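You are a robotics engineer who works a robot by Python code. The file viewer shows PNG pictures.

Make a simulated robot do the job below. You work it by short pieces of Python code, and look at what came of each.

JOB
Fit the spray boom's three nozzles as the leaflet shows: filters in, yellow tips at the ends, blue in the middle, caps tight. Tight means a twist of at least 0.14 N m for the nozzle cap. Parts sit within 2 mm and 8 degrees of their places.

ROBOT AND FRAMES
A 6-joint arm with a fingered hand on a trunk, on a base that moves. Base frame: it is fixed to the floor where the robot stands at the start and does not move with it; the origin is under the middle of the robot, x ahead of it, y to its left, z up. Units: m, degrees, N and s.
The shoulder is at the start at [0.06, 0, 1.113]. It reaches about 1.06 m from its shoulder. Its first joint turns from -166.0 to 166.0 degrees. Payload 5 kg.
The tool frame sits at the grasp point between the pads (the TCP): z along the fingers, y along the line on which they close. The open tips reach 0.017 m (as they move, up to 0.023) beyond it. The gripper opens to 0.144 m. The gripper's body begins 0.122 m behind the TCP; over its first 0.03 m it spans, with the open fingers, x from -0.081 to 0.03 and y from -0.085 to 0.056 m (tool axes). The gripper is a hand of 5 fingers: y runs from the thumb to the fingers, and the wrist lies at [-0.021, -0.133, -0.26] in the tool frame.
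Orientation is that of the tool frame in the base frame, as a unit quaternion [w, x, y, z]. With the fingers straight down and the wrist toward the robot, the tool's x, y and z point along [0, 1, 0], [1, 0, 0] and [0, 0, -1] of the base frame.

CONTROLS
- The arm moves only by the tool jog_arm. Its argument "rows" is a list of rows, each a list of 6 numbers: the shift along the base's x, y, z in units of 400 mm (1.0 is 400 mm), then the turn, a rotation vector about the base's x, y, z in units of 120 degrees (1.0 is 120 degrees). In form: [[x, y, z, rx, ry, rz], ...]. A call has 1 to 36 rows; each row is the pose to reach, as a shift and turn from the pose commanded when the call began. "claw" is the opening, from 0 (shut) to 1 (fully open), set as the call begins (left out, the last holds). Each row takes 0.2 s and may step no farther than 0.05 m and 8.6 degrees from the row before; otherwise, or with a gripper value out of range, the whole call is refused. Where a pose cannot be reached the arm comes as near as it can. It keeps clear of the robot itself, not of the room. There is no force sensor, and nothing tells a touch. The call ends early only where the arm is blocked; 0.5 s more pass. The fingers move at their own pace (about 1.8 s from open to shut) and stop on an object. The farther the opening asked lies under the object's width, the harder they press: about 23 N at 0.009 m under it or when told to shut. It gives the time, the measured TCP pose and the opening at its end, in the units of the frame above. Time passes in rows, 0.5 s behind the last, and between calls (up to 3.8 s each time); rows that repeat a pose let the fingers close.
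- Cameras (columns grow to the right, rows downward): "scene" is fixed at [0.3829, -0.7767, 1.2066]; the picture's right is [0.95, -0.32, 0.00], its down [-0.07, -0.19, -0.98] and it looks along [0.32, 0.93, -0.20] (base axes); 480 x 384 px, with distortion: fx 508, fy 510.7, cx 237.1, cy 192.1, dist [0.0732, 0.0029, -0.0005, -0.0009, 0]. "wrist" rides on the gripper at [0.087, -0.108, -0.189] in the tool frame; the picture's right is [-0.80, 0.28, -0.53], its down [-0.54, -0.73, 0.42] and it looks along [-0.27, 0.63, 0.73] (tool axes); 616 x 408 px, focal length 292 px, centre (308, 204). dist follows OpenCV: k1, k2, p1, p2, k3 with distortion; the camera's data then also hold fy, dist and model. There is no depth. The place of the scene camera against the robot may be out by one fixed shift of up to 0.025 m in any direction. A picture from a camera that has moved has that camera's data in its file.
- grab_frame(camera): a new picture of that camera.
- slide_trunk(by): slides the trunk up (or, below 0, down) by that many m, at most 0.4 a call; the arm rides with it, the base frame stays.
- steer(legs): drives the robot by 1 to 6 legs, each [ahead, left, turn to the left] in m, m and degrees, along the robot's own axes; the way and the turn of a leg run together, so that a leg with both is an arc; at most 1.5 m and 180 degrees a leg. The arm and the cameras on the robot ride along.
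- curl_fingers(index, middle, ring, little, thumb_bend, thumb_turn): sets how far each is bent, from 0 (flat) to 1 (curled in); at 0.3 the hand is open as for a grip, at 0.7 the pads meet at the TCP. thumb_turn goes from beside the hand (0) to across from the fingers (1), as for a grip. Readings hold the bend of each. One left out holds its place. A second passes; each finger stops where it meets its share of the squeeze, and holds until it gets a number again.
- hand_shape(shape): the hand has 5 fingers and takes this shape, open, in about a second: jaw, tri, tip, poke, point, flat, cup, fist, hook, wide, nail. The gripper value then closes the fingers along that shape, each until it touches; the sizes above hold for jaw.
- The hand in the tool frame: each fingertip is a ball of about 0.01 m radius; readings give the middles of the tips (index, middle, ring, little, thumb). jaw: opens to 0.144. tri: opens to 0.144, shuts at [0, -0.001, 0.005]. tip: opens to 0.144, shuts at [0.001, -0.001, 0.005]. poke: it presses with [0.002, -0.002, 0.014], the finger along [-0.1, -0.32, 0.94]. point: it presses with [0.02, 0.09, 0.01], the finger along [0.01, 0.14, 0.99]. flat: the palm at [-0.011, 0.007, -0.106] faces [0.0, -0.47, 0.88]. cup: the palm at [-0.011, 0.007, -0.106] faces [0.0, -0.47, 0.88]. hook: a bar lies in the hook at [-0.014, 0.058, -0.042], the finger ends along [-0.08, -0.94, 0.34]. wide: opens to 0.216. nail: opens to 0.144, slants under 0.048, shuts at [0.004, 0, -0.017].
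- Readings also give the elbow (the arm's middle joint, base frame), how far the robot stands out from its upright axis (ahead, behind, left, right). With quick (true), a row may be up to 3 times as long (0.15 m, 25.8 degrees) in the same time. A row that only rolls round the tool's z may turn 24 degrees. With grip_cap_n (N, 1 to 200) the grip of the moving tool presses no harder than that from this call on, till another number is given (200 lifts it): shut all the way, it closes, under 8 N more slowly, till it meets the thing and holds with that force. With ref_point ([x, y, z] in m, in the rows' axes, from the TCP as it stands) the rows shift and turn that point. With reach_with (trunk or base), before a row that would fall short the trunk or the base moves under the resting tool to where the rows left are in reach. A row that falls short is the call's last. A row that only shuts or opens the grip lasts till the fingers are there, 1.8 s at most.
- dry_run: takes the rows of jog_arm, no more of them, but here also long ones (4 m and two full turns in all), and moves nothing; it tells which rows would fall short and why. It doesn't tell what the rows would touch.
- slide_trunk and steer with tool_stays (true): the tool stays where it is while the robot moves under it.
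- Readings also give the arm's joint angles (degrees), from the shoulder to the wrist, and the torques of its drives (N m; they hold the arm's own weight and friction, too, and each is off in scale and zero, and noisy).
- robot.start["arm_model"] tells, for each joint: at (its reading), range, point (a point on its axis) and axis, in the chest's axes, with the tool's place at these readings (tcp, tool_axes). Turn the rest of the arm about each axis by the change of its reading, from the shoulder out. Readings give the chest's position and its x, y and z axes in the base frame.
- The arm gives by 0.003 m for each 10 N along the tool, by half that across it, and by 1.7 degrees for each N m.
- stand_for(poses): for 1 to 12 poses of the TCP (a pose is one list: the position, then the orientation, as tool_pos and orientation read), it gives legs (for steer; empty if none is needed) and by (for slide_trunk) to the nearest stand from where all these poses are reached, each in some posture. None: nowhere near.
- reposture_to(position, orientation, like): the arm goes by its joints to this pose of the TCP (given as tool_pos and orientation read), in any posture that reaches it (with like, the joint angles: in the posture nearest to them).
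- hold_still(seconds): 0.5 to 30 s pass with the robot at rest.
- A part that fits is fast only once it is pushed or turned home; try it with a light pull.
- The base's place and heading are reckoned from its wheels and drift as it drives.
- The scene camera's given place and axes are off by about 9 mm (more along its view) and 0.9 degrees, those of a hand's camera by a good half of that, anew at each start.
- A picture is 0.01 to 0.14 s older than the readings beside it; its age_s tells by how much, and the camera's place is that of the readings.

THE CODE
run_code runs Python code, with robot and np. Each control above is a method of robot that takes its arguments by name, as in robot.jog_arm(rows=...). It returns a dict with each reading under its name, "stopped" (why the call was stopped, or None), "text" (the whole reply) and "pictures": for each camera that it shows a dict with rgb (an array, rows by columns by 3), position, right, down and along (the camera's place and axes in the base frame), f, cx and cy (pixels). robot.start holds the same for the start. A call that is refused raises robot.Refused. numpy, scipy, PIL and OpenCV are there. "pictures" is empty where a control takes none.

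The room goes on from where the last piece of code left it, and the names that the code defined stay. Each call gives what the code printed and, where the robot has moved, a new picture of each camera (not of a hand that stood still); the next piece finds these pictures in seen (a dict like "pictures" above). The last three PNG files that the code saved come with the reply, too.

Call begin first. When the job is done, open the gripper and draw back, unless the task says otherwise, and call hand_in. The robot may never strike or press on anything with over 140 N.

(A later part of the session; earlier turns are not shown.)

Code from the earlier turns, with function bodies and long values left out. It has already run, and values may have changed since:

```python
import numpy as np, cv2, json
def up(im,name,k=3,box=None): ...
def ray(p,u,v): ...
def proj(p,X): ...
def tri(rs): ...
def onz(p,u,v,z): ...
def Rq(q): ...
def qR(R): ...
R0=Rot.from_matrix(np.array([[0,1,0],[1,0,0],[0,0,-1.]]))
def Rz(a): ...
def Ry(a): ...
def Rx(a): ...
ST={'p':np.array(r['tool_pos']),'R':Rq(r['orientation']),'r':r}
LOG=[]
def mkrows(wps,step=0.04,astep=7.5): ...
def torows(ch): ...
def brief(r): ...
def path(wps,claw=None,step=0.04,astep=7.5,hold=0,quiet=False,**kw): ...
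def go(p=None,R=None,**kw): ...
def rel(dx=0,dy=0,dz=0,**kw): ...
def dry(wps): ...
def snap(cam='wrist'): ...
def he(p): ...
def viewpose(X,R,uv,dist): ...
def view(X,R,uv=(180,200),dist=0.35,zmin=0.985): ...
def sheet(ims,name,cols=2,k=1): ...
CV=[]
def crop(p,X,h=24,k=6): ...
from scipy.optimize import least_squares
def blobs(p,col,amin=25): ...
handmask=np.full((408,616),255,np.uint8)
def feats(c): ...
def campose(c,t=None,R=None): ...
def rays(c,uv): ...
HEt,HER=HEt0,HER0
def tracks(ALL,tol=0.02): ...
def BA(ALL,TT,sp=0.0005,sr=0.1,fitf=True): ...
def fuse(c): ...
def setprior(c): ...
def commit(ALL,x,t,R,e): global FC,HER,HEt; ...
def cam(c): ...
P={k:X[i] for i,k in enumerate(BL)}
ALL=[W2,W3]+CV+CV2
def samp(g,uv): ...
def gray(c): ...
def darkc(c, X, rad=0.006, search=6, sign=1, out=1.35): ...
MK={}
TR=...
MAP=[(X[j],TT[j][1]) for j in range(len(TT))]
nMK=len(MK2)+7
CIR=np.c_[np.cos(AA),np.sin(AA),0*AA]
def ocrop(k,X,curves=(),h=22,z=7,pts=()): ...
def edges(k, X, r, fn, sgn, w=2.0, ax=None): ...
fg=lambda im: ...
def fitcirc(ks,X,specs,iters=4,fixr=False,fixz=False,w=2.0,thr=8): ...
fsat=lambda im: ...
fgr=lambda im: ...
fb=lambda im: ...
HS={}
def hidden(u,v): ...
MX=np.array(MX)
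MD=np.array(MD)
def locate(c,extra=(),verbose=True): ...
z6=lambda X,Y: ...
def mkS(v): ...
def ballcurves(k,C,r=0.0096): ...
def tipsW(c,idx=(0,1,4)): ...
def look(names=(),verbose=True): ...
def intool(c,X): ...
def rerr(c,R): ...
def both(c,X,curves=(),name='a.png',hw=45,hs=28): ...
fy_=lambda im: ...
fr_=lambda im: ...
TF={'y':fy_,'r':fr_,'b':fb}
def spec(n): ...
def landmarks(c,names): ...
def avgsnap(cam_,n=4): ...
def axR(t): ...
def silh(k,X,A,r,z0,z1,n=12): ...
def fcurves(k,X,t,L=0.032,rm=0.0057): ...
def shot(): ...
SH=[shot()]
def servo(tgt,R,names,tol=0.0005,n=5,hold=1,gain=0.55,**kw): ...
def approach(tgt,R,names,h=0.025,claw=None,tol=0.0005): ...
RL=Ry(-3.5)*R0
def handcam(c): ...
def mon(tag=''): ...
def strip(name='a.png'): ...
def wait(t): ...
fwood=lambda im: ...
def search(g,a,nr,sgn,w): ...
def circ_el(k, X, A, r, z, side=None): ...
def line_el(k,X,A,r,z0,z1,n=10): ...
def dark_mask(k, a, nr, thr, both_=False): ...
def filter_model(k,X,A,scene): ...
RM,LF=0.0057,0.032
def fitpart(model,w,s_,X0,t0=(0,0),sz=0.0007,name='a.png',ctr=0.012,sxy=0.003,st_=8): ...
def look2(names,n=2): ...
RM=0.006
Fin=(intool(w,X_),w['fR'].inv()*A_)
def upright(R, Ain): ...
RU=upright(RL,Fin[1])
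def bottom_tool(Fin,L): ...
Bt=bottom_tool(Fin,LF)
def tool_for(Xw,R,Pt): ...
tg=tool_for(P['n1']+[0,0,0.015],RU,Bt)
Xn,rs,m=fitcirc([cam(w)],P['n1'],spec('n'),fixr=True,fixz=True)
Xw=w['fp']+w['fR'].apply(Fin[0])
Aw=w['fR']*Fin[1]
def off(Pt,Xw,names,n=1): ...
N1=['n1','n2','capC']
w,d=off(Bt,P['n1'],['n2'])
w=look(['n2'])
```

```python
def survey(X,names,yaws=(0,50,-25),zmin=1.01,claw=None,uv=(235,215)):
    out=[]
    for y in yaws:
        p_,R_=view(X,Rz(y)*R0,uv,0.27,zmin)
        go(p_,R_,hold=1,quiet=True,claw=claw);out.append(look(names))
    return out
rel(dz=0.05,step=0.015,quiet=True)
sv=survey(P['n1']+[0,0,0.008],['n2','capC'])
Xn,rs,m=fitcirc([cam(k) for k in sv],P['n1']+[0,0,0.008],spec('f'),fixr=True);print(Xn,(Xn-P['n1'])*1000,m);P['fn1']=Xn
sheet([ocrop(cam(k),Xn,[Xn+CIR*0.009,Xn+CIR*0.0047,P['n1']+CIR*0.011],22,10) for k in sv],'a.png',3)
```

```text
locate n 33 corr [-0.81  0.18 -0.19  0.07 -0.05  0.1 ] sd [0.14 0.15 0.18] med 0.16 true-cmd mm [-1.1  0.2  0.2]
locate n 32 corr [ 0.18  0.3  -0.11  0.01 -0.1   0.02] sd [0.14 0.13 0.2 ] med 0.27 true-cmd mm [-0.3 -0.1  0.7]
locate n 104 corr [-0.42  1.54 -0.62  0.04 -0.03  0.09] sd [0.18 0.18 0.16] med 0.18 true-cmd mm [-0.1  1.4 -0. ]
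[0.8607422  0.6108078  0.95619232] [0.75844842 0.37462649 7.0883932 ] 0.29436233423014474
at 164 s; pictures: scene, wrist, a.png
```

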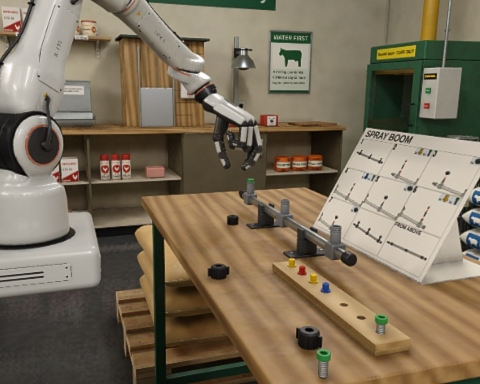

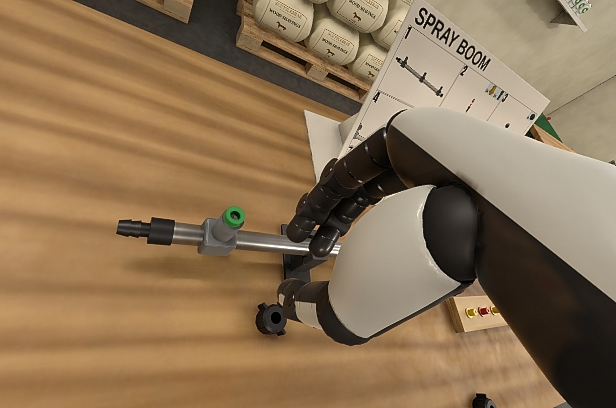

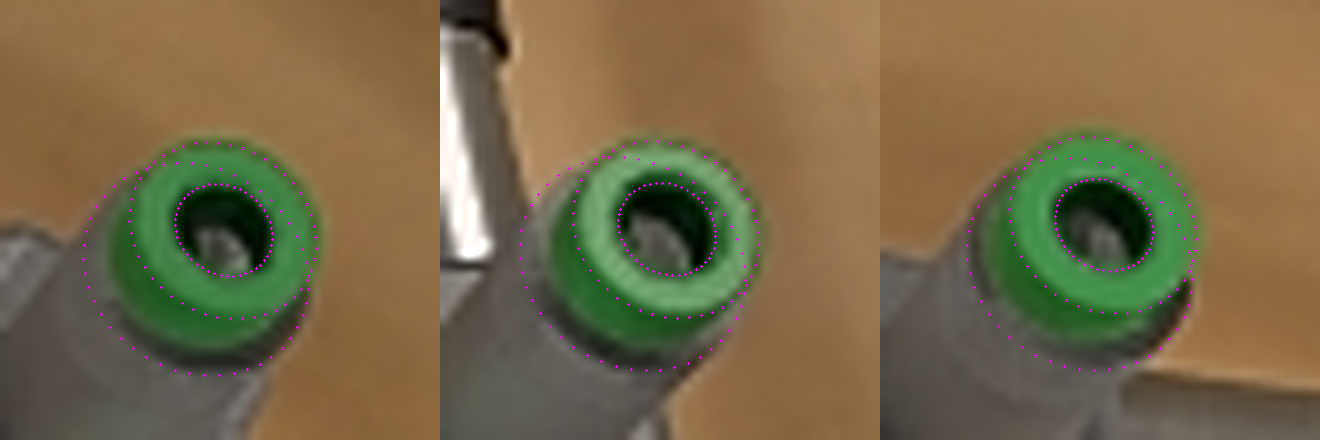

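```python
cv2.fillPoly(handmask,[np.array([[325,150],[285,210],[272,245],[268,300],[330,345],[400,330],[400,150]])],0)
def distinct(L,base):
    out=[]
    for c in L:
        if c.get('cam')!='wrist' or 'kp' not in c or 'cmdp' not in c or any(c is b for b in base): continue
        if all(np.linalg.norm(c['cp']-b['cp'])>0.012 or (c['cR']*b['cR'].inv()).magnitude()>0.1 for b in base+out): out.append(c)
    return out
NEW=distinct(LOG,ALL);print(len(NEW),[c['cp'].round(3).tolist() for c in NEW])
for c in NEW: feats(c)
ALL=ALL+NEW
def campose(c,t=None,R=None):
    return c.get('fp',c['cp'])+c.get('fR',c['cR']).apply(HEt),c.get('fR',c['cR'])*HER
def rebuild():
    global MAP,nMK,MX,MD,TR
    TR=tracks(ALL,0.005)
    TR=[t_ for t_ in TR if max(np.linalg.norm(proj(cam(ALL[i]),t_[0])-uv) for i,uv in t_[1])<2.0]
    M={}
    for n in ('b1','b2','b3','b4'):
        ob=[]
        for i,c in enumerate(ALL):
            k=cam(c)
            if (P[n]-k['position'])@k['along']<0.05: continue
            u,v=proj(k,P[n])
            if hidden(u,v) or handmask[int(v),int(u)]==0: continue
            o=darkc(c,P[n],0.0046,2,-1,1.6)
            if o and o[1]>0.62: ob.append((i,o[0]))
        M[n]=(P[n],ob)
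    TT=list(M.values())+TR
    x,(t,R,e,X)=BA(ALL,TT,0.0005,0.06);commit(ALL,x,t,R,e)
    for j,n in enumerate(M): print(n,((X[j]-P[n])*1000).round(2),len(M[n][1]));P[n]=X[j]
    MX=[];MD=[]
    for j in range(len(M),len(TT)):
        if max(np.linalg.norm(proj(cam(ALL[i]),X[j])-uv) for i,uv in TT[j][1])>1.0: continue
        for i,uv in TT[j][1]:
            q=np.argmin(np.linalg.norm(ALL[i]['kp']-uv,axis=1));MX.append(X[j]);MD.append(ALL[i]['de'][q])
    MX=np.array(MX);MD=np.array(MD);print(len(TR),len(MX))
import time;t0=time.time();rebuild();print(time.time()-t0)
for n in ('n1','n2','n3'):
    ks=[cam(ALL[i]) for i,_ in MK[n][1]]
    Xn,rs,m=fitcirc(ks,P[n],spec(n),fixr=True);print(n,Xn.round(4),((Xn-P[n])*1000).round(2),m);P[n]=Xn
for n in ('ty1','tred','ty2','tblue'):
    Xn,rs,m=fitcirc([cam(k) for k in CV],P[n],spec(n),fixr=True);print(n,((Xn-P[n])*1000).round(2),m);P[n]=Xn
ks=[cam(ALL[i]) for i,_ in MK['capC'][1]]+[cam(sv[1])];Xn,rs,m=fitcirc(ks,P['capC'],spec('c'),fixr=True);print((Xn-P['capC'])*1000,m);P['capC']=Xn
Xn,rs,m=fitcirc([cam(k) for k in sv],P['n1']+[0,0,0.008],spec('f'),fixr=True);print(Xn,(Xn-P['n1'])*1000,m);P['fn1']=Xn
sheet([ocrop(cam(k),Xn,[Xn+CIR*0.009,Xn+CIR*0.0047,P['n1']+CIR*0.011],22,10) for k in sv],'a.png',3)
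```

```text
15 [[0.721, -0.079, 1.002], [0.782, -0.067, 0.915], [0.785, -0.067, 0.894], [0.783, -0.066, 0.935], [0.626, -0.276, 0.973], [0.786, -0.116, 0.921], [0.786, -0.117, 0.897], [0.786, -0.116, 0.935], [0.809, 0.61, 0.994], [0.858, 0.611, 0.997], [0.858, 0.61, 0.978], [0.859, 0.61, 0.966], [0.824, 0.552, 1.011], [0.881, 0.545, 1.012], [0.803, 0.572, 1.011]]
it 79 he [-3.42 -0.99  3.26 -0.11  0.15  0.51  0.05 -0.45 -0.45] sd [0.28 0.26 0.57 0.03 0.02 0.02 0.15 0.13 0.13] med res 0.1006155451673902
b1 [-0.15 -0.15  0.33] 5
b2 [-0.27 -0.21  0.43] 2
b3 [-0.18  0.13 -0.02] 10
b4 [ 0.17  0.61 -0.95] 2
2508 9140
831.6652903556824
n1 [0.8597 0.6099 0.9495] [-0.32 -0.49  0.37] 0.2924108781970503
n2 [0.8623 0.3599 0.9492] [-0.18 -0.    0.08] 0.20597296402475068
n3 [0.8646 0.11   0.9493] [-0.12  0.14 -0.05] 0.29696499732230247
ty1 [-0.07  0.15 -0.15] 0.29489620786997184
tred [-0.07  0.25  0.07] 0.19803353453492978
ty2 [-0.06  0.25  0.11] 0.2082525754219655
tblue [-0.11  0.33 -0.03] 0.10820854077277939
[-0.16059458 -0.18378085  0.47827171] 0.10031286927363875
[0.8604557  0.61054337 0.95662722] [0.79004659 0.60187663 7.15020832] 0.2546574855859647
at 164 s; pictures: a.png
```

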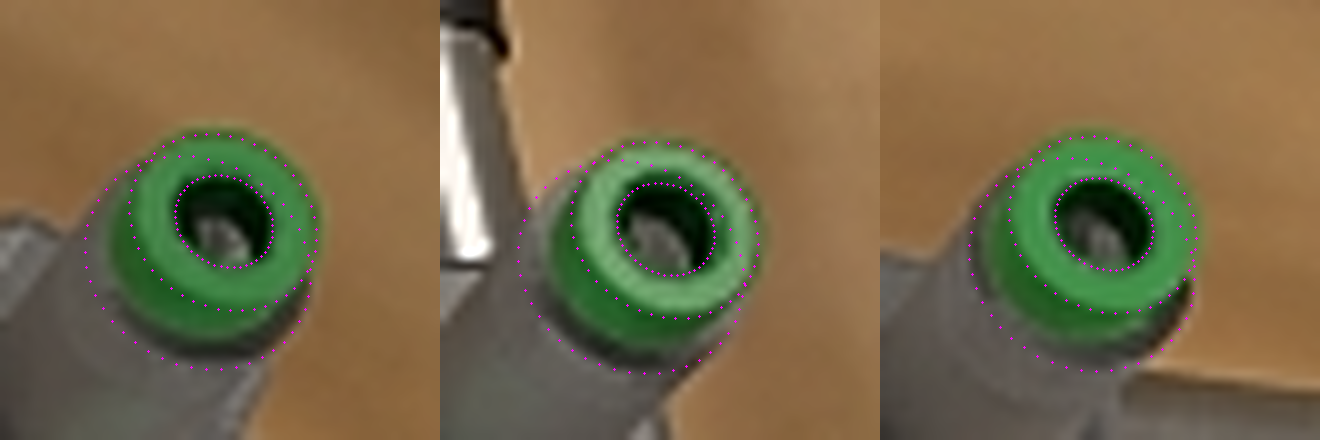

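```python
def fitmulti(model,ks,X0,fixtilt=True,name='a.png',ctr=0.0,h=24,z=9,extra0=(),sz=0.003):
    v0=np.r_[np.array(X0)*1000,0,0,extra0];v=v0.copy()
    M=lambda k,v:model(k,v[:3]/1000,axR(v[3:5]),*v[5:])
    for it,wd in enumerate((2.0,1.5,1.0)):
        OB=[]
        for k in ks:
            o=[]
            for a,nr,kp,fn,sgn,thr,bg in M(k,v):
                q,st=search(fn(k['rgb']),a,nr,sgn,wd);ok=kp&(st>thr);im=k['rgb'].astype(float);qo=q+nr*1.8;qi=q-nr*1.8
                if bg=='wood': ok&=(samp(im[...,0],qo)>75)&(samp(im[...,0]-im[...,2],qo)>30)
                if callable(bg): ok&=bg(im,qo,qi)
                o.append((q,nr,ok))
            OB.append(o)
        def res(v):
            R_=[]
            for k,o in zip(ks,OB):
                for el,(q,nr,ok) in zip(M(k,v),o):
                    r_=((el[0]-q)*nr).sum(1)[ok]/0.3;R_.append(np.sign(r_)*np.sqrt(np.log1p(r_*r_))*0.6)
            return np.concatenate(R_+[(v-v0)/np.r_[3,3,sz*1000,[0.01 if fixtilt else 8]*2,[2]*len(extra0)]])
        so=least_squares(res,v);v=so.x
    sd=np.sqrt(np.diag(np.linalg.inv(so.jac.T@so.jac)));X=v[:3]/1000;ims=[]
    for k,o in zip(ks,OB):
        u,vv=np.round(proj(k,X-[0,0,ctr])).astype(int);im=crop(k,(u,vv),h,z).copy()
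        for el,(q,nr,ok) in zip(M(k,v),o):
            for a_ in el[0][el[2]]: cv2.circle(im,tuple(np.round((a_-[u-h,vv-h]+.5)*z-.5).astype(int).tolist()),1,(255,0,255),-1)
            for a_ in q[ok]: cv2.circle(im,tuple(np.round((a_-[u-h,vv-h]+.5)*z-.5).astype(int).tolist()),1,(0,255,255),-1)
        ims.append(im)
    if name: sheet(ims,name,min(len(ims),4))
    print('multi',X.round(4),'rest',v[3:].round(2),'sd',sd.round(2),'n',[sum(int(x[2].sum()) for x in o) for o in OB])
    return X,v[3:]
def collar_model(k,X,A,r=9.0,hh=7.0):
    r/=1000;hh/=1000
    return [circ_el(k,X,A,r,-0.0003,1)+(fgr,-1,8,None),circ_el(k,X,A,r,-hh,-1)+(fgr,-1,8,None),line_el(k,X,A,r,-0.001,-hh,4)+(fgr,-1,8,None)]
def noz_model(k,X,A,r=11.0):
    r/=1000
    return [circ_el(k,X,A,r,-0.0003,1)+(fwood,1,10,'wood'),line_el(k,X,A,r,-0.001,-0.022,12)+(fwood,1,10,'wood')]
Xf,_=fitmulti(collar_model,[cam(k) for k in sv],P['fn1'],extra0=(9,7))
Xn,_=fitmulti(noz_model,[cam(k) for k in sv]+[cam(ALL[i]) for i in (15,16,17,18)],P['n1'],extra0=(11,),name='b.png',ctr=0.008)
Xn2,_=fitmulti(noz_model,[cam(k) for k in sv],P['n1'],name=None,ctr=0.008,sz=0.0001)
Xn2,_=fitmulti(noz_model,[cam(ALL[i]) for i in (15,16,17,18)],P['n1'],name=None,ctr=0.008,sz=0.0001)
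for n in ('n2','n3'):
    Xq,_=fitmulti(noz_model,[cam(ALL[i]) for i,_ in MK[n][1]],P[n],extra0=(11,),name=None);print(P[n])
```

```text
multi [0.8606 0.6105 0.9575] rest [ 0.   -0.    8.97  7.41] sd [0.11 0.06 0.26 0.01 0.01 0.08 0.39] n [56, 56, 56]
multi [0.8601 0.61   0.95  ] rest [-0.   -0.   10.87] sd [0.09 0.05 0.17 0.01 0.01 0.05] n [23, 24, 28, 25, 41, 42, 48]
multi [0.8602 0.6101 0.9495] rest [ 0. -0.] sd [0.13 0.08 0.1  0.01 0.01] n [23, 23, 28]
multi [0.8602 0.6101 0.9496] rest [ 0. -0.] sd [0.11 0.08 0.09 0.01 0.01] n [25, 39, 42, 48]
multi [0.8624 0.36   0.9499] rest [-0.   -0.   10.89] sd [0.12 0.07 0.16 0.01 0.01 0.06] n [39, 48, 37, 35, 0, 34]
[0.86225867 0.35993678 0.9491641 ]
multi [0.8647 0.1101 0.95  ] rest [-0.   0.  10.9] sd [0.07 0.04 0.1  0.01 0.01 0.04] n [31, 48, 46, 22, 24, 45, 35, 27, 23, 39]
[0.86460156 0.11001819 0.94926525]
at 164 s; pictures: a.png, b.png
```

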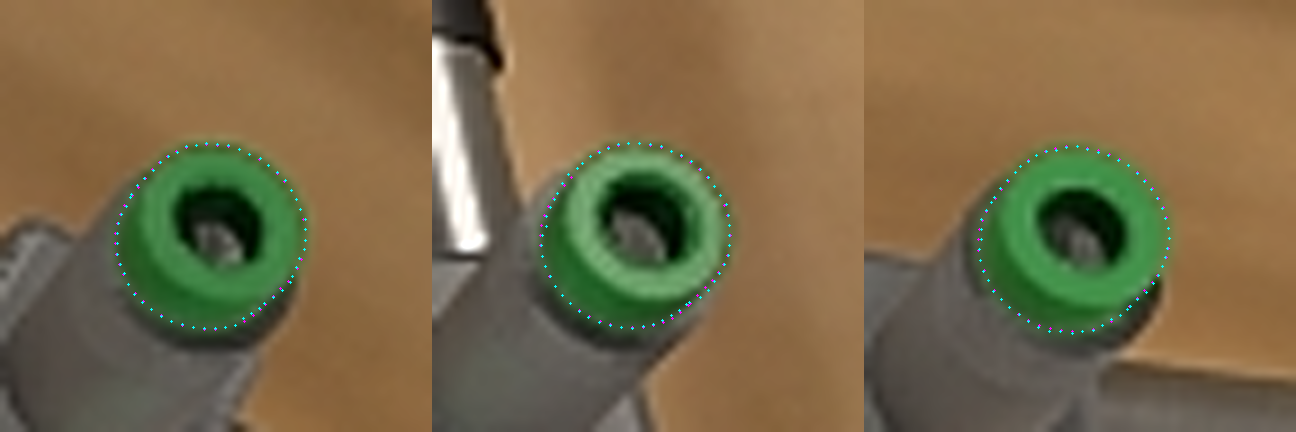

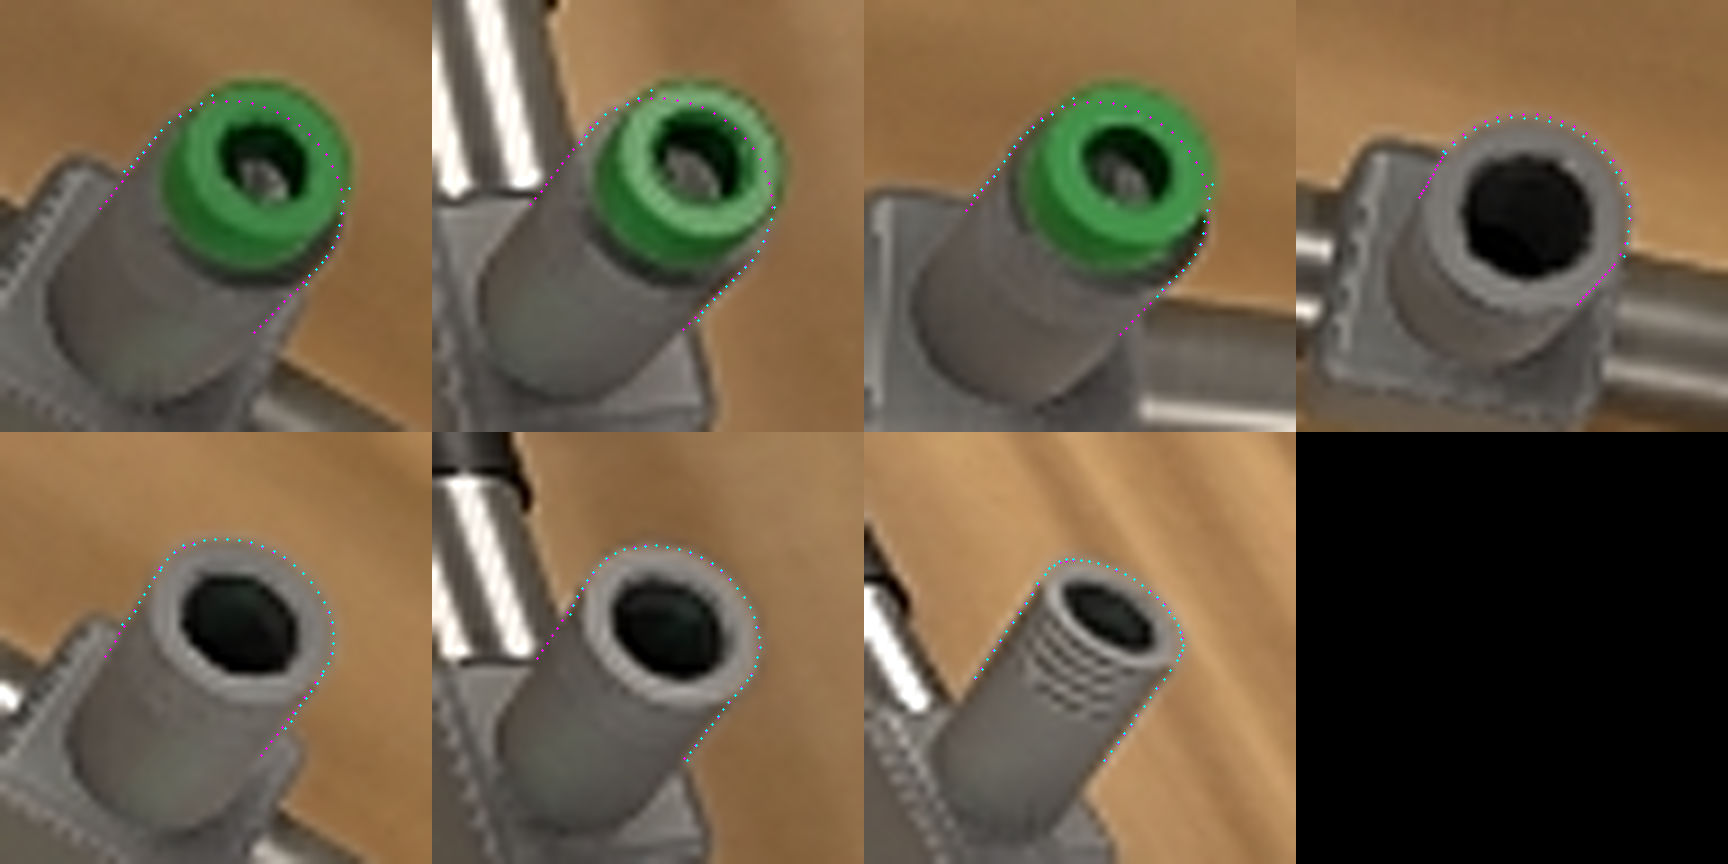

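```python
N={'n1':np.array([0.8601,0.6100,0.950]),'n2':np.array([0.8624,0.3600,0.950]),'n3':np.array([0.8647,0.1101,0.950])};FT1=Xf
def tip_model_c(fn):
    def m(k,X,A,rb=5.5,ht=14.0,rf=9.0):
        # X: middle of the flange's underside
        rb/=1000;ht/=1000;rf/=1000
        a,nr,kp=circ_el(k,X,A,rb,ht-0.0005,1);c0_=proj(k,X+A.apply([0,0,0.002]));fl=proj(k,X+A.apply(CIR*rf+[0,0,0.002]))
        out=np.array([cv2.pointPolygonTest(fl.astype(np.float32),(float(u),float(v)),True)<-0.7 for u,v in a])
        a2,nr2,kp2=circ_el(k,X,A,rf,0.0002,-1)
        a3,nr3,kp3=line_el(k,X,A,rb,0.005,ht-0.001,6);out3=np.array([cv2.pointPolygonTest(fl.astype(np.float32),(float(u),float(v)),True)<-0.7 for u,v in a3])
        a4,nr4,kp4=circ_el(k,X,A,rf,0.002,1);hull=cv2.convexHull(np.r_[proj(k,X+A.apply(CIR*rb+[0,0,ht])),proj(k,X+A.apply(CIR*rb))].astype(np.float32))
        out4=np.array([cv2.pointPolygonTest(hull,(float(u),float(v)),True)<-0.9 for u,v in a4])
        return [(a,nr,kp&out,fn,-1,8,None),(a2,nr2,kp2,fn,-1,8,None),(a3,nr3,kp3&out3,fn,-1,8,None),(a4,nr4,kp4&out4,fn,-1,8,None)]
    return m
VS=[cam(k) for k in CV]+[cam(k) for k in NEW[1:4]]+[cam(NEW[6])]
TP={}
for n in ('y1','y2','red','blue'):
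    TP[n],ex=fitmulti(tip_model_c(TF[n[0]]),VS,np.r_[P['t'+n][:2],0.8672],extra0=(5.5,14,9),ctr=-0.006,h=20,z=9,name={'y2':'a.png','blue':'b.png'}.get(n))
```

```text
multi [0.7796 0.1289 0.868 ] rest [ 0.    0.    6.24 11.98  9.01] sd [0.06 0.06 0.14 0.01 0.01 0.09 0.25 0.04] n [30, 41, 57, 37, 41, 57, 59, 37, 33, 34, 30, 1]
multi [0.783  0.0391 0.8677] rest [-0.   -0.    5.86 15.9   8.92] sd [0.05 0.04 0.12 0.01 0.01 0.08 0.21 0.03] n [56, 50, 60, 48, 57, 63, 64, 45, 55, 58, 54, 62]
multi [0.7812 0.0839 0.8681] rest [ 0.    0.    5.82 14.46  8.94] sd [0.04 0.04 0.11 0.01 0.01 0.06 0.15 0.03] n [57, 57, 63, 48, 52, 63, 63, 48, 59, 62, 57, 62]
multi [ 0.7846 -0.006   0.8687] rest [-0.   -0.    5.64 13.95  8.82] sd [0.04 0.03 0.12 0.01 0.01 0.09 0.23 0.03] n [52, 52, 54, 40, 56, 64, 62, 42, 54, 57, 52, 59]
at 164 s; pictures: a.png, b.png
```

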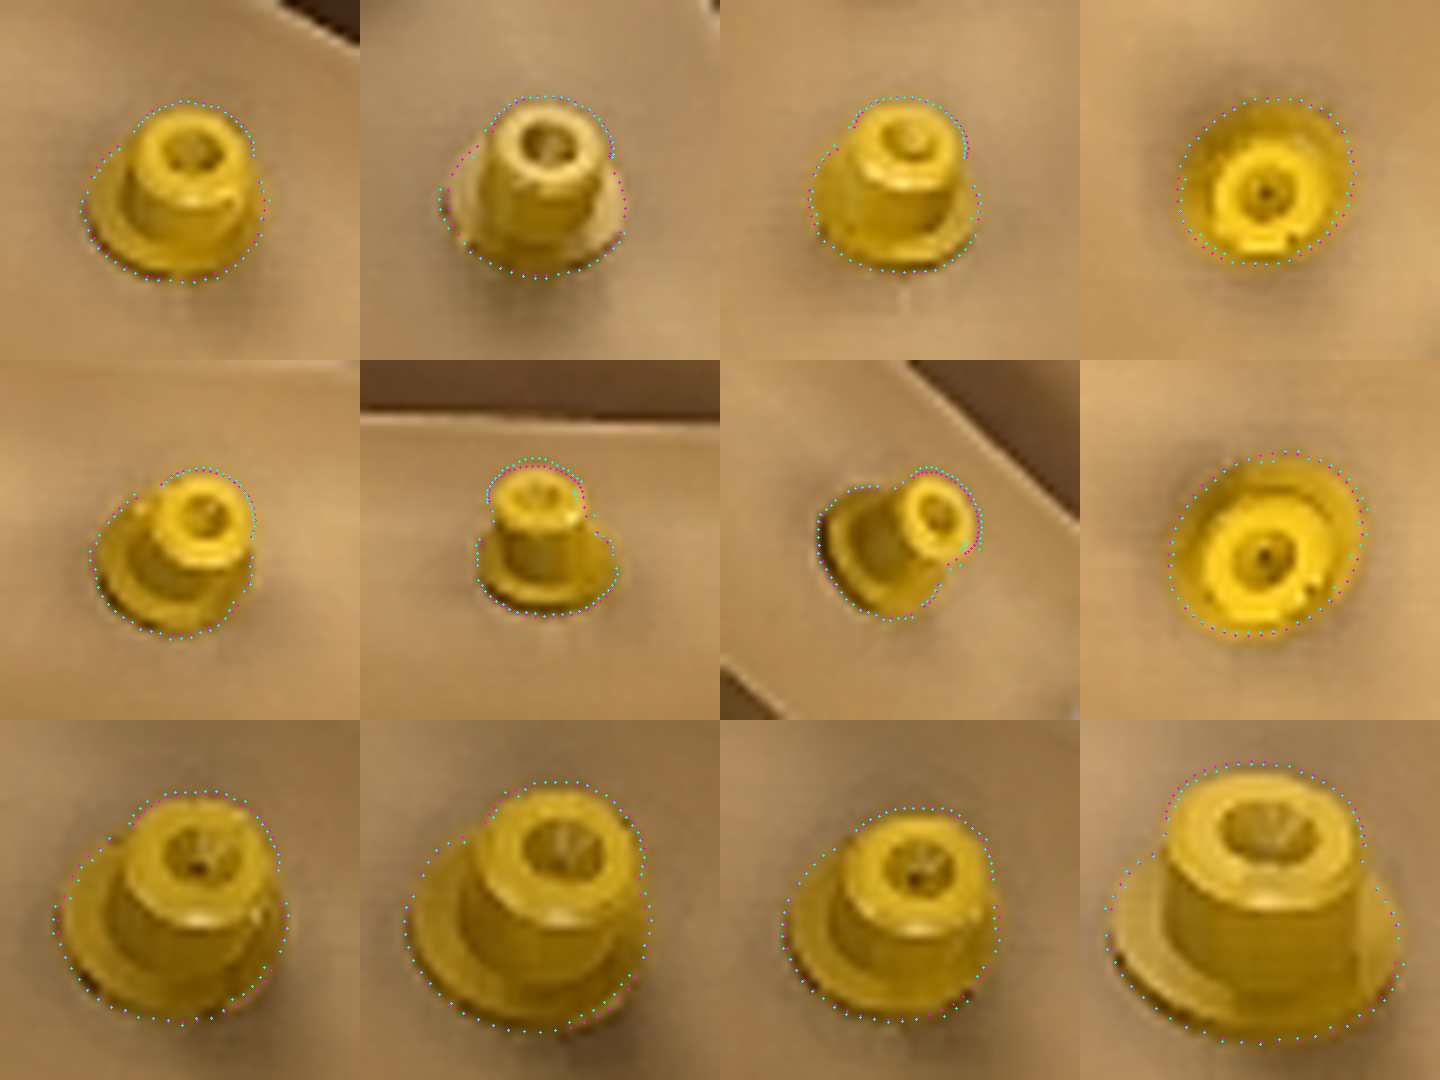

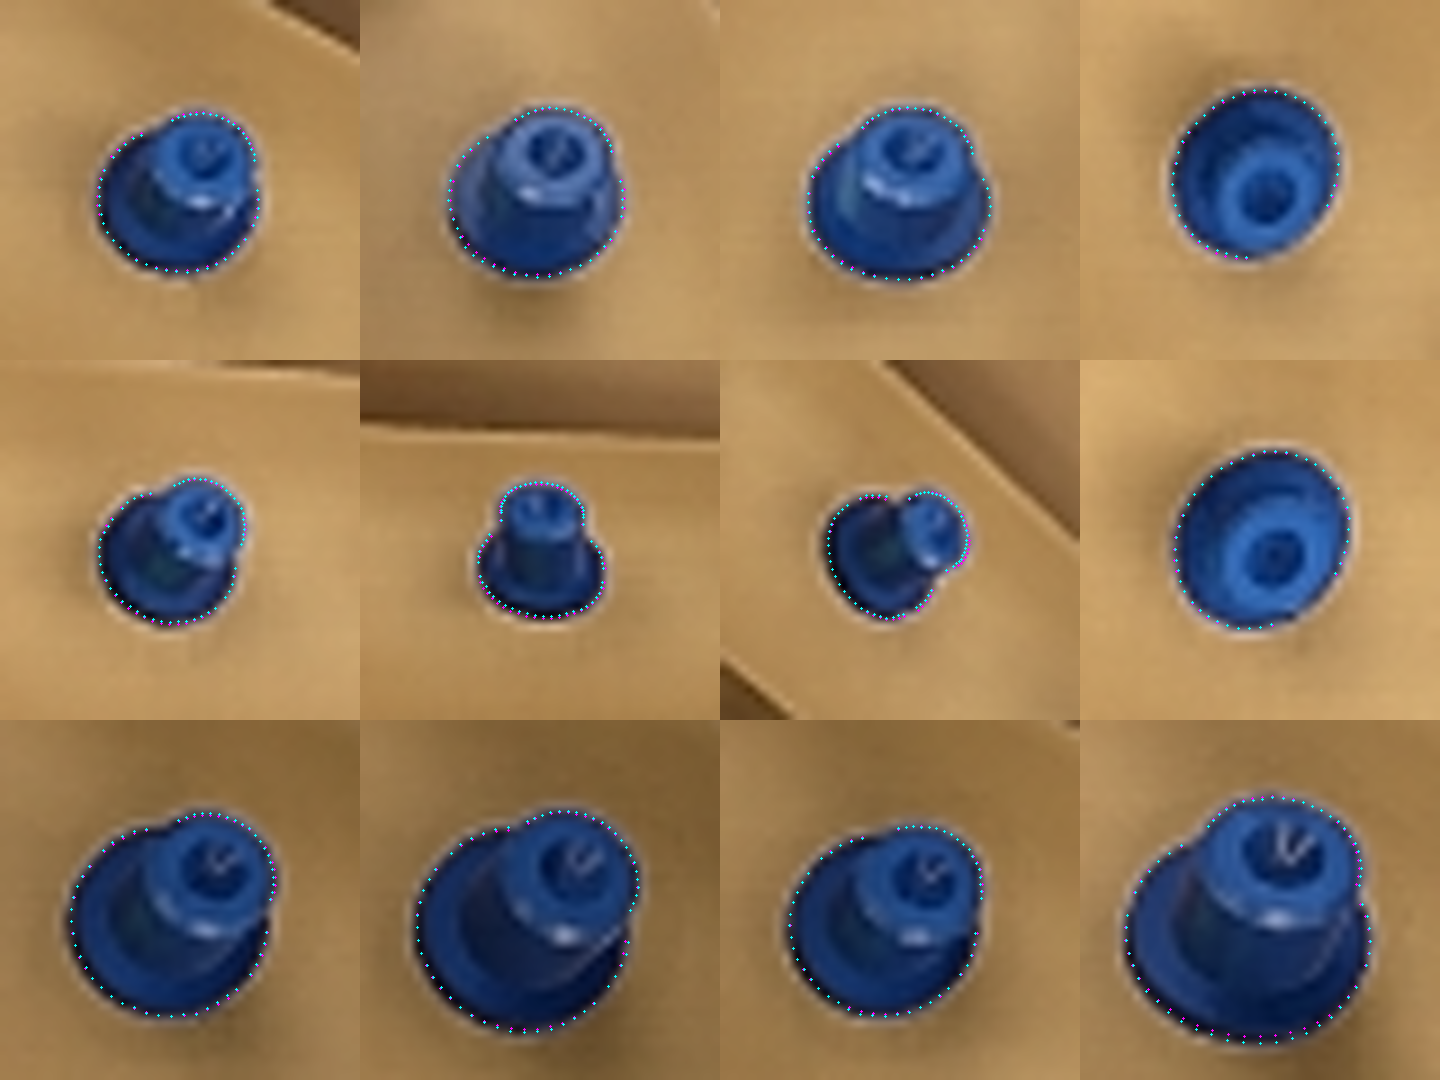

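```python
ZB=0.868
RT=Rz(-30)*RL
GT=np.array([0.0002,0.0030,0.0052])
Xg=np.r_[TP['y2'][:2],ZB+0.016];tgt=Xg-RT.apply(GT)
dry([([0.79,0.3,1.02],RT),(tgt+[0,0,0.12],RT),(tgt,RT)])
path([([0.79,0.3,1.02],RT),(tgt+[0,0,0.12],RT)],claw=0.17,quiet=True)
LT=['ty1','tred','tblue','n3']
go(tgt+[0,0,0.04],RT,hold=1);w=look(LT+['ty2'])
both(w,Xg+[0.02,0,0.04],hw=70,hs=60)
```

```text
every row is in reach
fingertips at the last pose, as now bent (base frame): [[0.807, 0.038, 0.885], [0.794, 0.018, 0.884], [0.749, 0.018, 0.967], [0.739, 0.005, 0.976], [0.757, 0.054, 0.883]]
t 169.9 pos [0.7795, 0.0409, 0.9279] err mm [-0.5  0.3 -1.1] rot err [0.13 0.11 0.  ] w 0.0227 stop None
locate n 179 corr [-0.35  0.28 -0.05 -0.   -0.05 -0.02] sd [0.11 0.06 0.13] med 0.21 true-cmd mm [-0.8  0.3 -0.9]
at 170 s; pictures: scene, wrist, a.png
```

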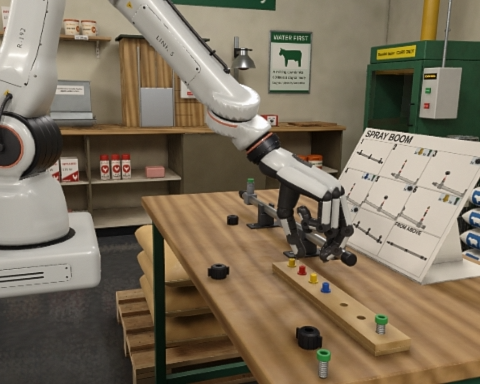

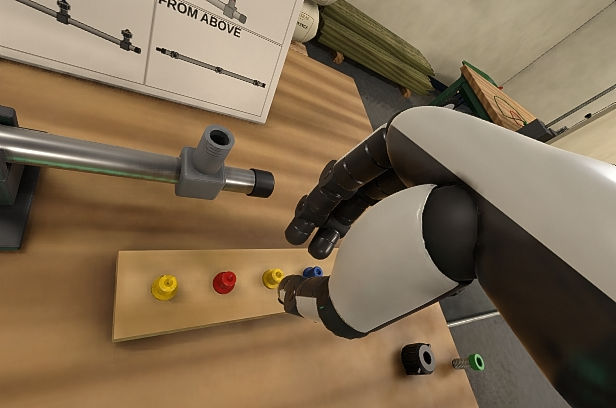

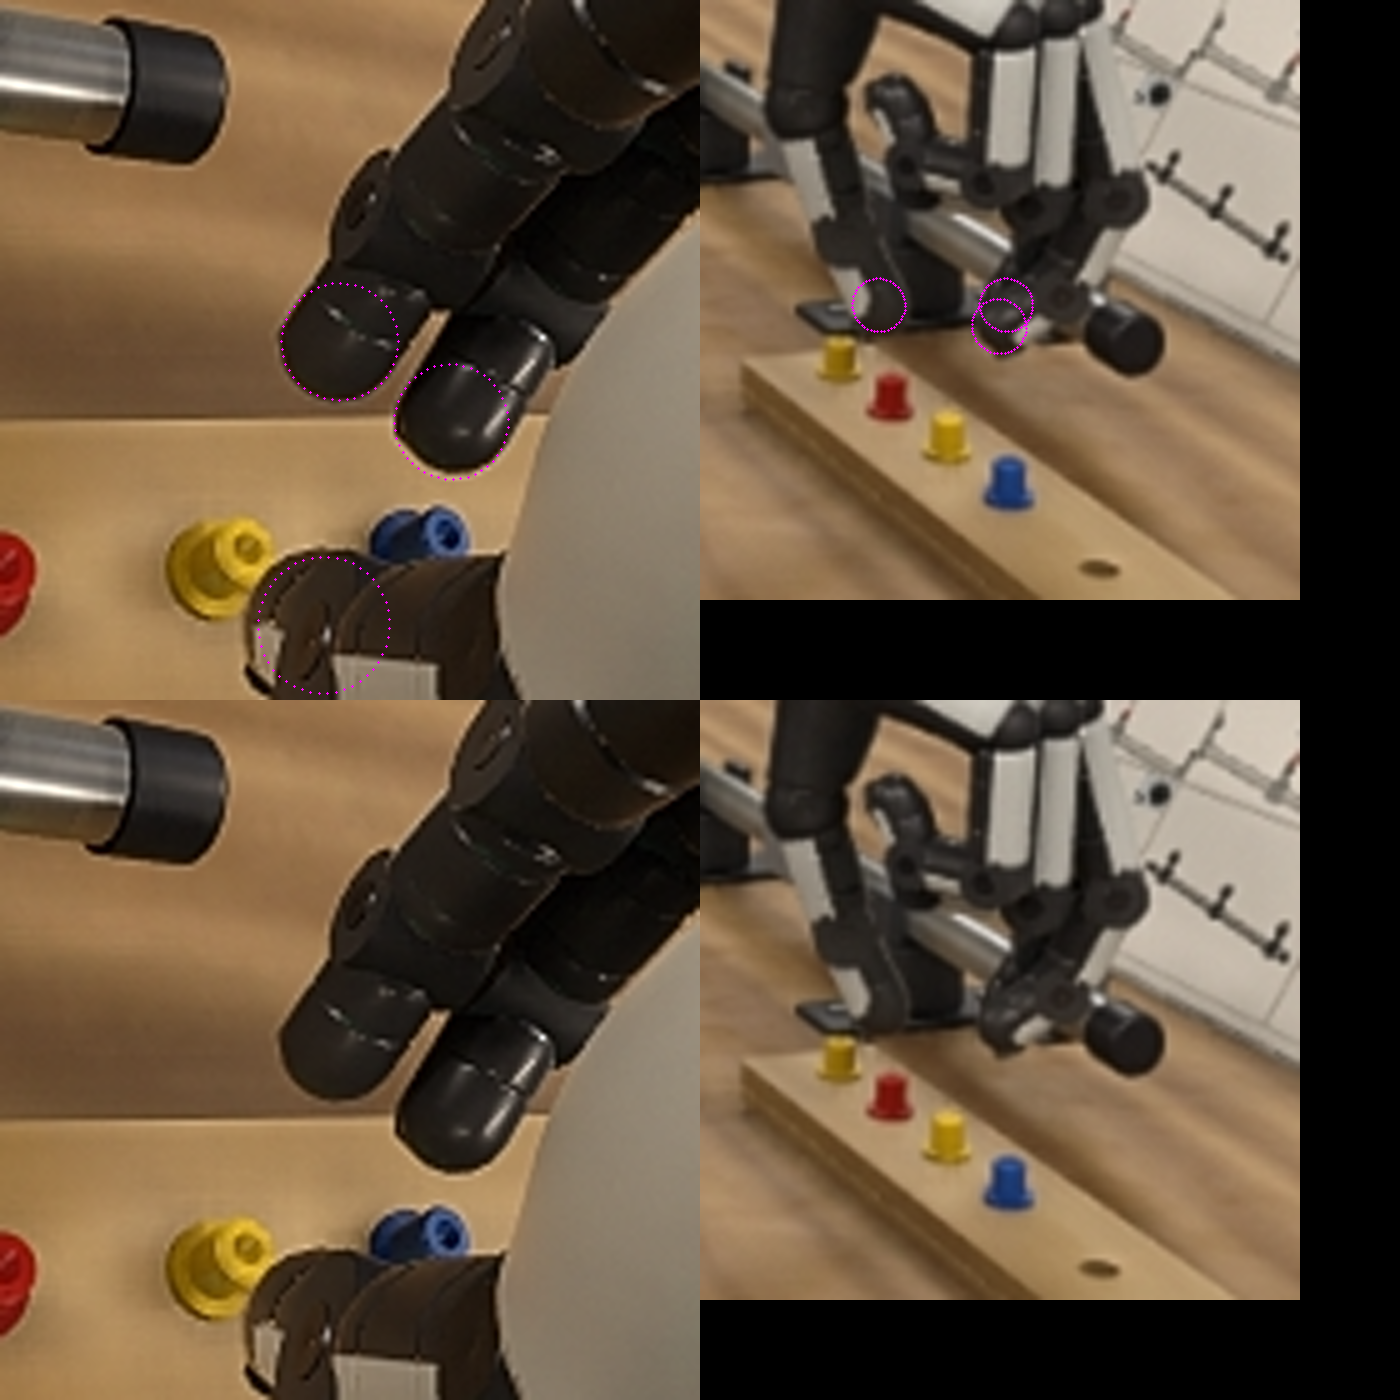

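```python
def patchshift(a,b,box):
    x0,y0,x1,y1=box;A=gray(a).astype(np.float32);B=gray(b).astype(np.float32)
    wm=np.eye(2,3,dtype=np.float32);wm[0,2]=x0;wm[1,2]=y0
    try: _,wm=cv2.findTransformECC(np.minimum(A[y0:y1,x0:x1],75),np.minimum(B,75),wm,cv2.MOTION_TRANSLATION,(3,50,1e-4),None,1)
    except cv2.error: return None
    return (wm[:,2]-[x0,y0]).round(2)
c0=approach(tgt,RT,LT,h=0.02,tol=0.0006)
ref=c0;ims=[];ims2=[]
for i in range(6):
    rel(dz=-0.001,hold=1,quiet=True);w=look(LT,False);s_=avgsnap('scene',2);r=ST['r']
    print('ball h',((w['fp']+w['fR'].apply(GT))[2]-ZB).round(4),'true-cmd',((w['fp']-ST['p'])*1000).round(1),'xy',((w['fp']-tgt)[:2]*1000).round(1),'thumb',patchshift(ref,w,(274,272,312,312)),'idx',patchshift(ref,w,(283,218,310,248)),'mid',patchshift(ref,w,(305,232,334,262)),r['joint torques'])
    ims.append(crop(cam(s_),Xg,26,8))
    if (w['fp']-ST['p'])[2]-(ref['fp']-ref['cmdp'])[2]>0.0015: break
sheet(ims,'a.png',3)
```

```text
pre [0.3 0.4 4.9]
  err [0.2 0.5 0.9] [ 0.05  0.15 -0.07]
  err [ 0.  -0.3 -0.4] [ 0.04  0.07 -0.01]
ball h 0.0149 true-cmd [ 0.5  0.1 -0.9] xy [ 0.2 -0.2] thumb [ 0.01 -0.04] idx [ 0.   -0.03] mid [ 0.05 -0.05] [-0.6, -20.53, 0.52, -9.88, -0.08, 1.36, 0.08]
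ball h 0.0147 true-cmd [ 0.7  0.2 -0.1] xy [ 0.4 -0.1] thumb [0.02 0.1 ] idx [ 0.02 -0.02] mid [ 0.09 -0.02] [0.25, -20.14, 0.94, -9.91, -0.05, 1.14, 0.07]
ball h 0.0144 true-cmd [ 0.2 -0.   0.5] xy [-0.1 -0.2] thumb [0.   0.08] idx [ 0.02 -0.02] mid [ 0.09 -0.06] [0.13, -18.61, 0.97, -9.03, -0.08, 1.05, 0.01]
at 175 s; pictures: scene, wrist, a.png
```

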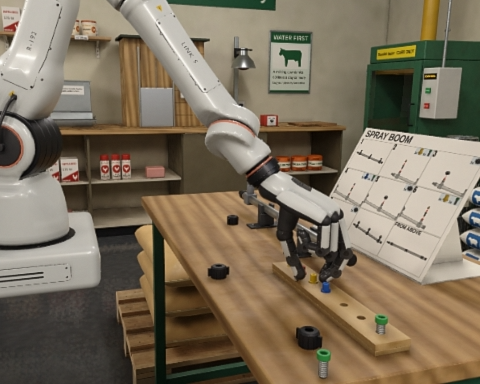

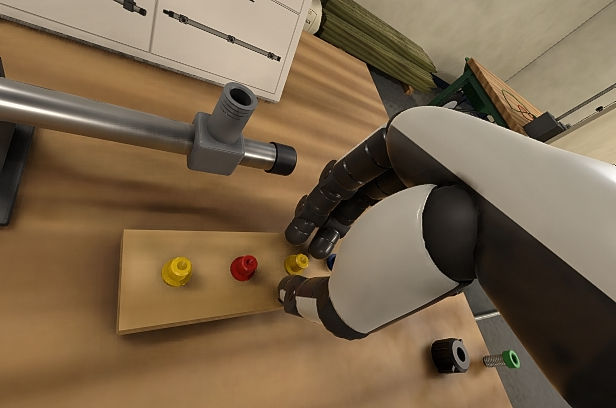

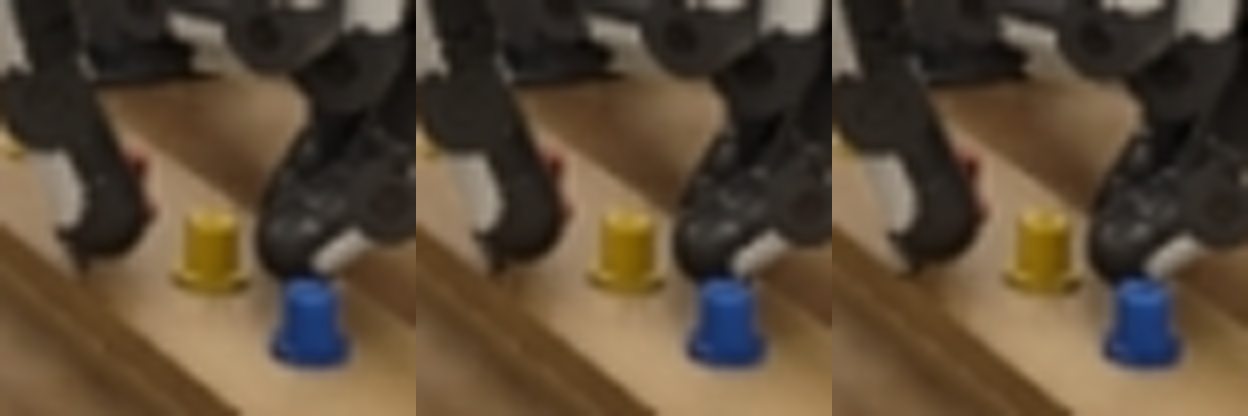

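```python
ims=[]
for i in range(3):
    rel(dz=-0.001,hold=1,quiet=True);w=look(LT,False);s_=avgsnap('scene',2);r=ST['r']
    print('ball h',((w['fp']+w['fR'].apply(GT))[2]-ZB).round(4),'true-cmd',((w['fp']-ST['p'])*1000).round(1),'xy',((w['fp']-tgt)[:2]*1000).round(1),'thumb',patchshift(ref,w,(274,272,312,312)),'idx',patchshift(ref,w,(283,218,310,248)),'mid',patchshift(ref,w,(305,232,334,262)),r['joint torques'])
    ims.append(crop(cam(s_),Xg,26,10))
    if (w['fp']-ST['p'])[2]>0.002: break
sheet(ims,'a.png',3)
```

```text
ball h 0.0135 true-cmd [ 0.4 -0.6  0.6] xy [ 0.1 -0.9] thumb [-0.45  1.09] idx [ 0.06 -0.1 ] mid [ 0.09 -0.11] [0.19, -18.13, 0.83, -8.64, -0.1, 1.01, -0.09]
ball h 0.014 true-cmd [-0.1 -0.9  2.2] xy [-0.4 -1.2] thumb [-0.78 -0.36] idx [ 0.03 -0.06] mid [ 0.05 -0.19] [1.21, -16.24, 0.86, -7.37, -0.17, 0.92, -0.2]
at 176 s; pictures: scene, wrist, a.png
```

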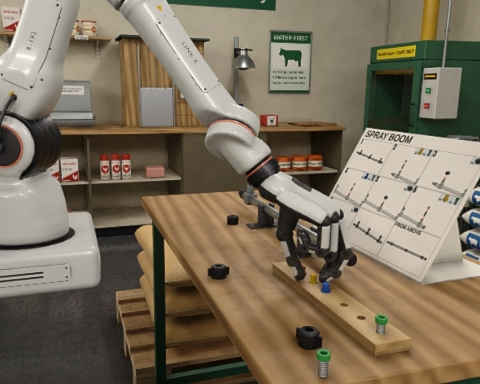

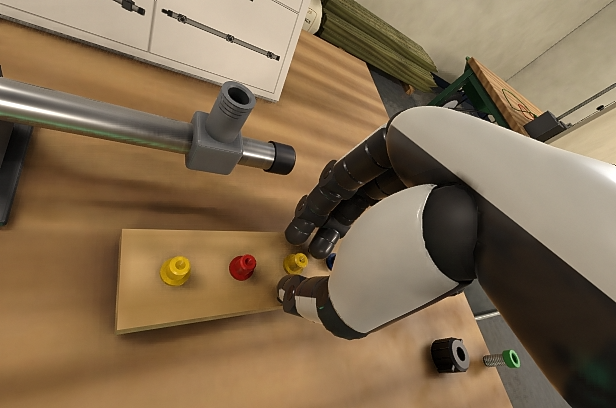

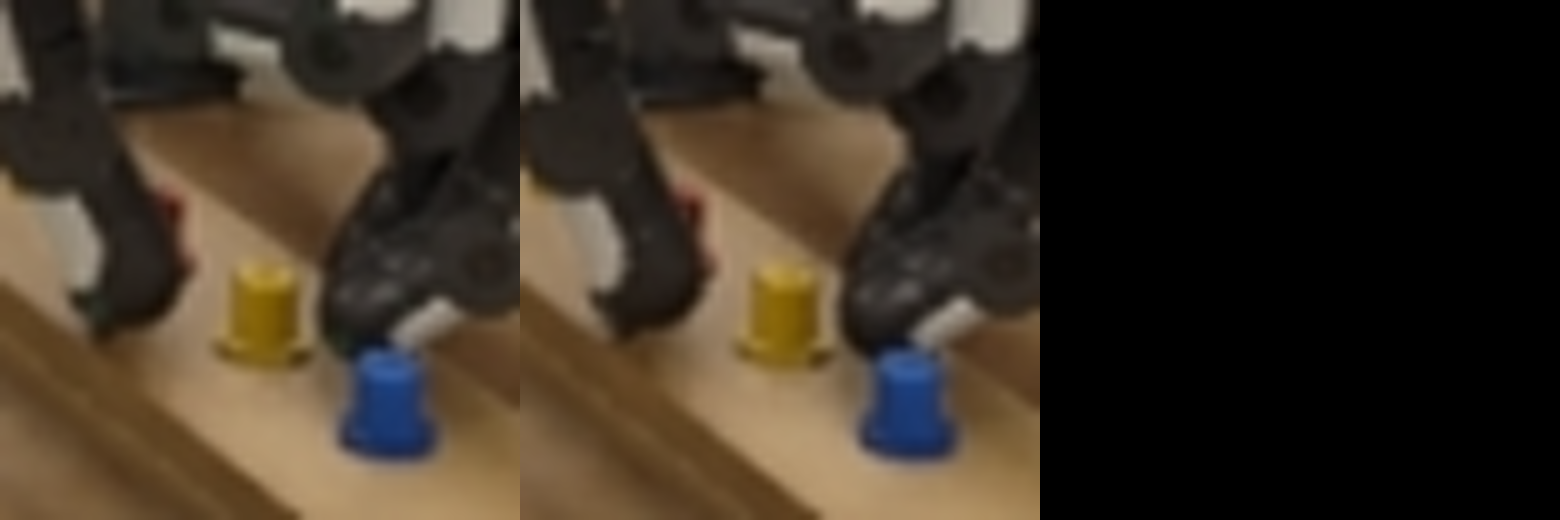

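```python
wt,st_=w,s_
rel(dz=0.003,hold=1,quiet=True)
k=cam(st_);C=tipsW(wt);print(C.round(4))
cur=ballcurves(k,C[2:],0.0107)+ballcurves(k,C[:2],0.0095)+[np.r_[C[2][:2],ZB]+CIR*0.006,TP['y2']+CIR*0.009,np.r_[TP['y2'][:2],ZB+0.015]+CIR*0.006,np.r_[TP['blue'][:2],ZB]+CIR*0.009,np.r_[TP['blue'][:2],ZB+0.015]+CIR*0.006]
sheet([ocrop(k,Xg,cur,26,14),ocrop(k,Xg,[],26,14)],'a.png')
ks=cam(SH[0][1]);C=tipsW(SH[0][0])
sheet([ocrop(ks,C.mean(0)+[0,0,0.02],ballcurves(ks,C[2:],0.0107)+ballcurves(ks,C[:2],0.0095),60,6),ocrop(cam(HS['nail',0.2][1]),np.array([0.72,-0.08,1.03]),[],45,8)],'b.png')
```

```text
[[0.8059 0.0384 0.882 ]
 [0.7925 0.0184 0.8815]
 [0.7605 0.0508 0.8817]]
at 177 s; pictures: scene, wrist, a.png, b.png
```

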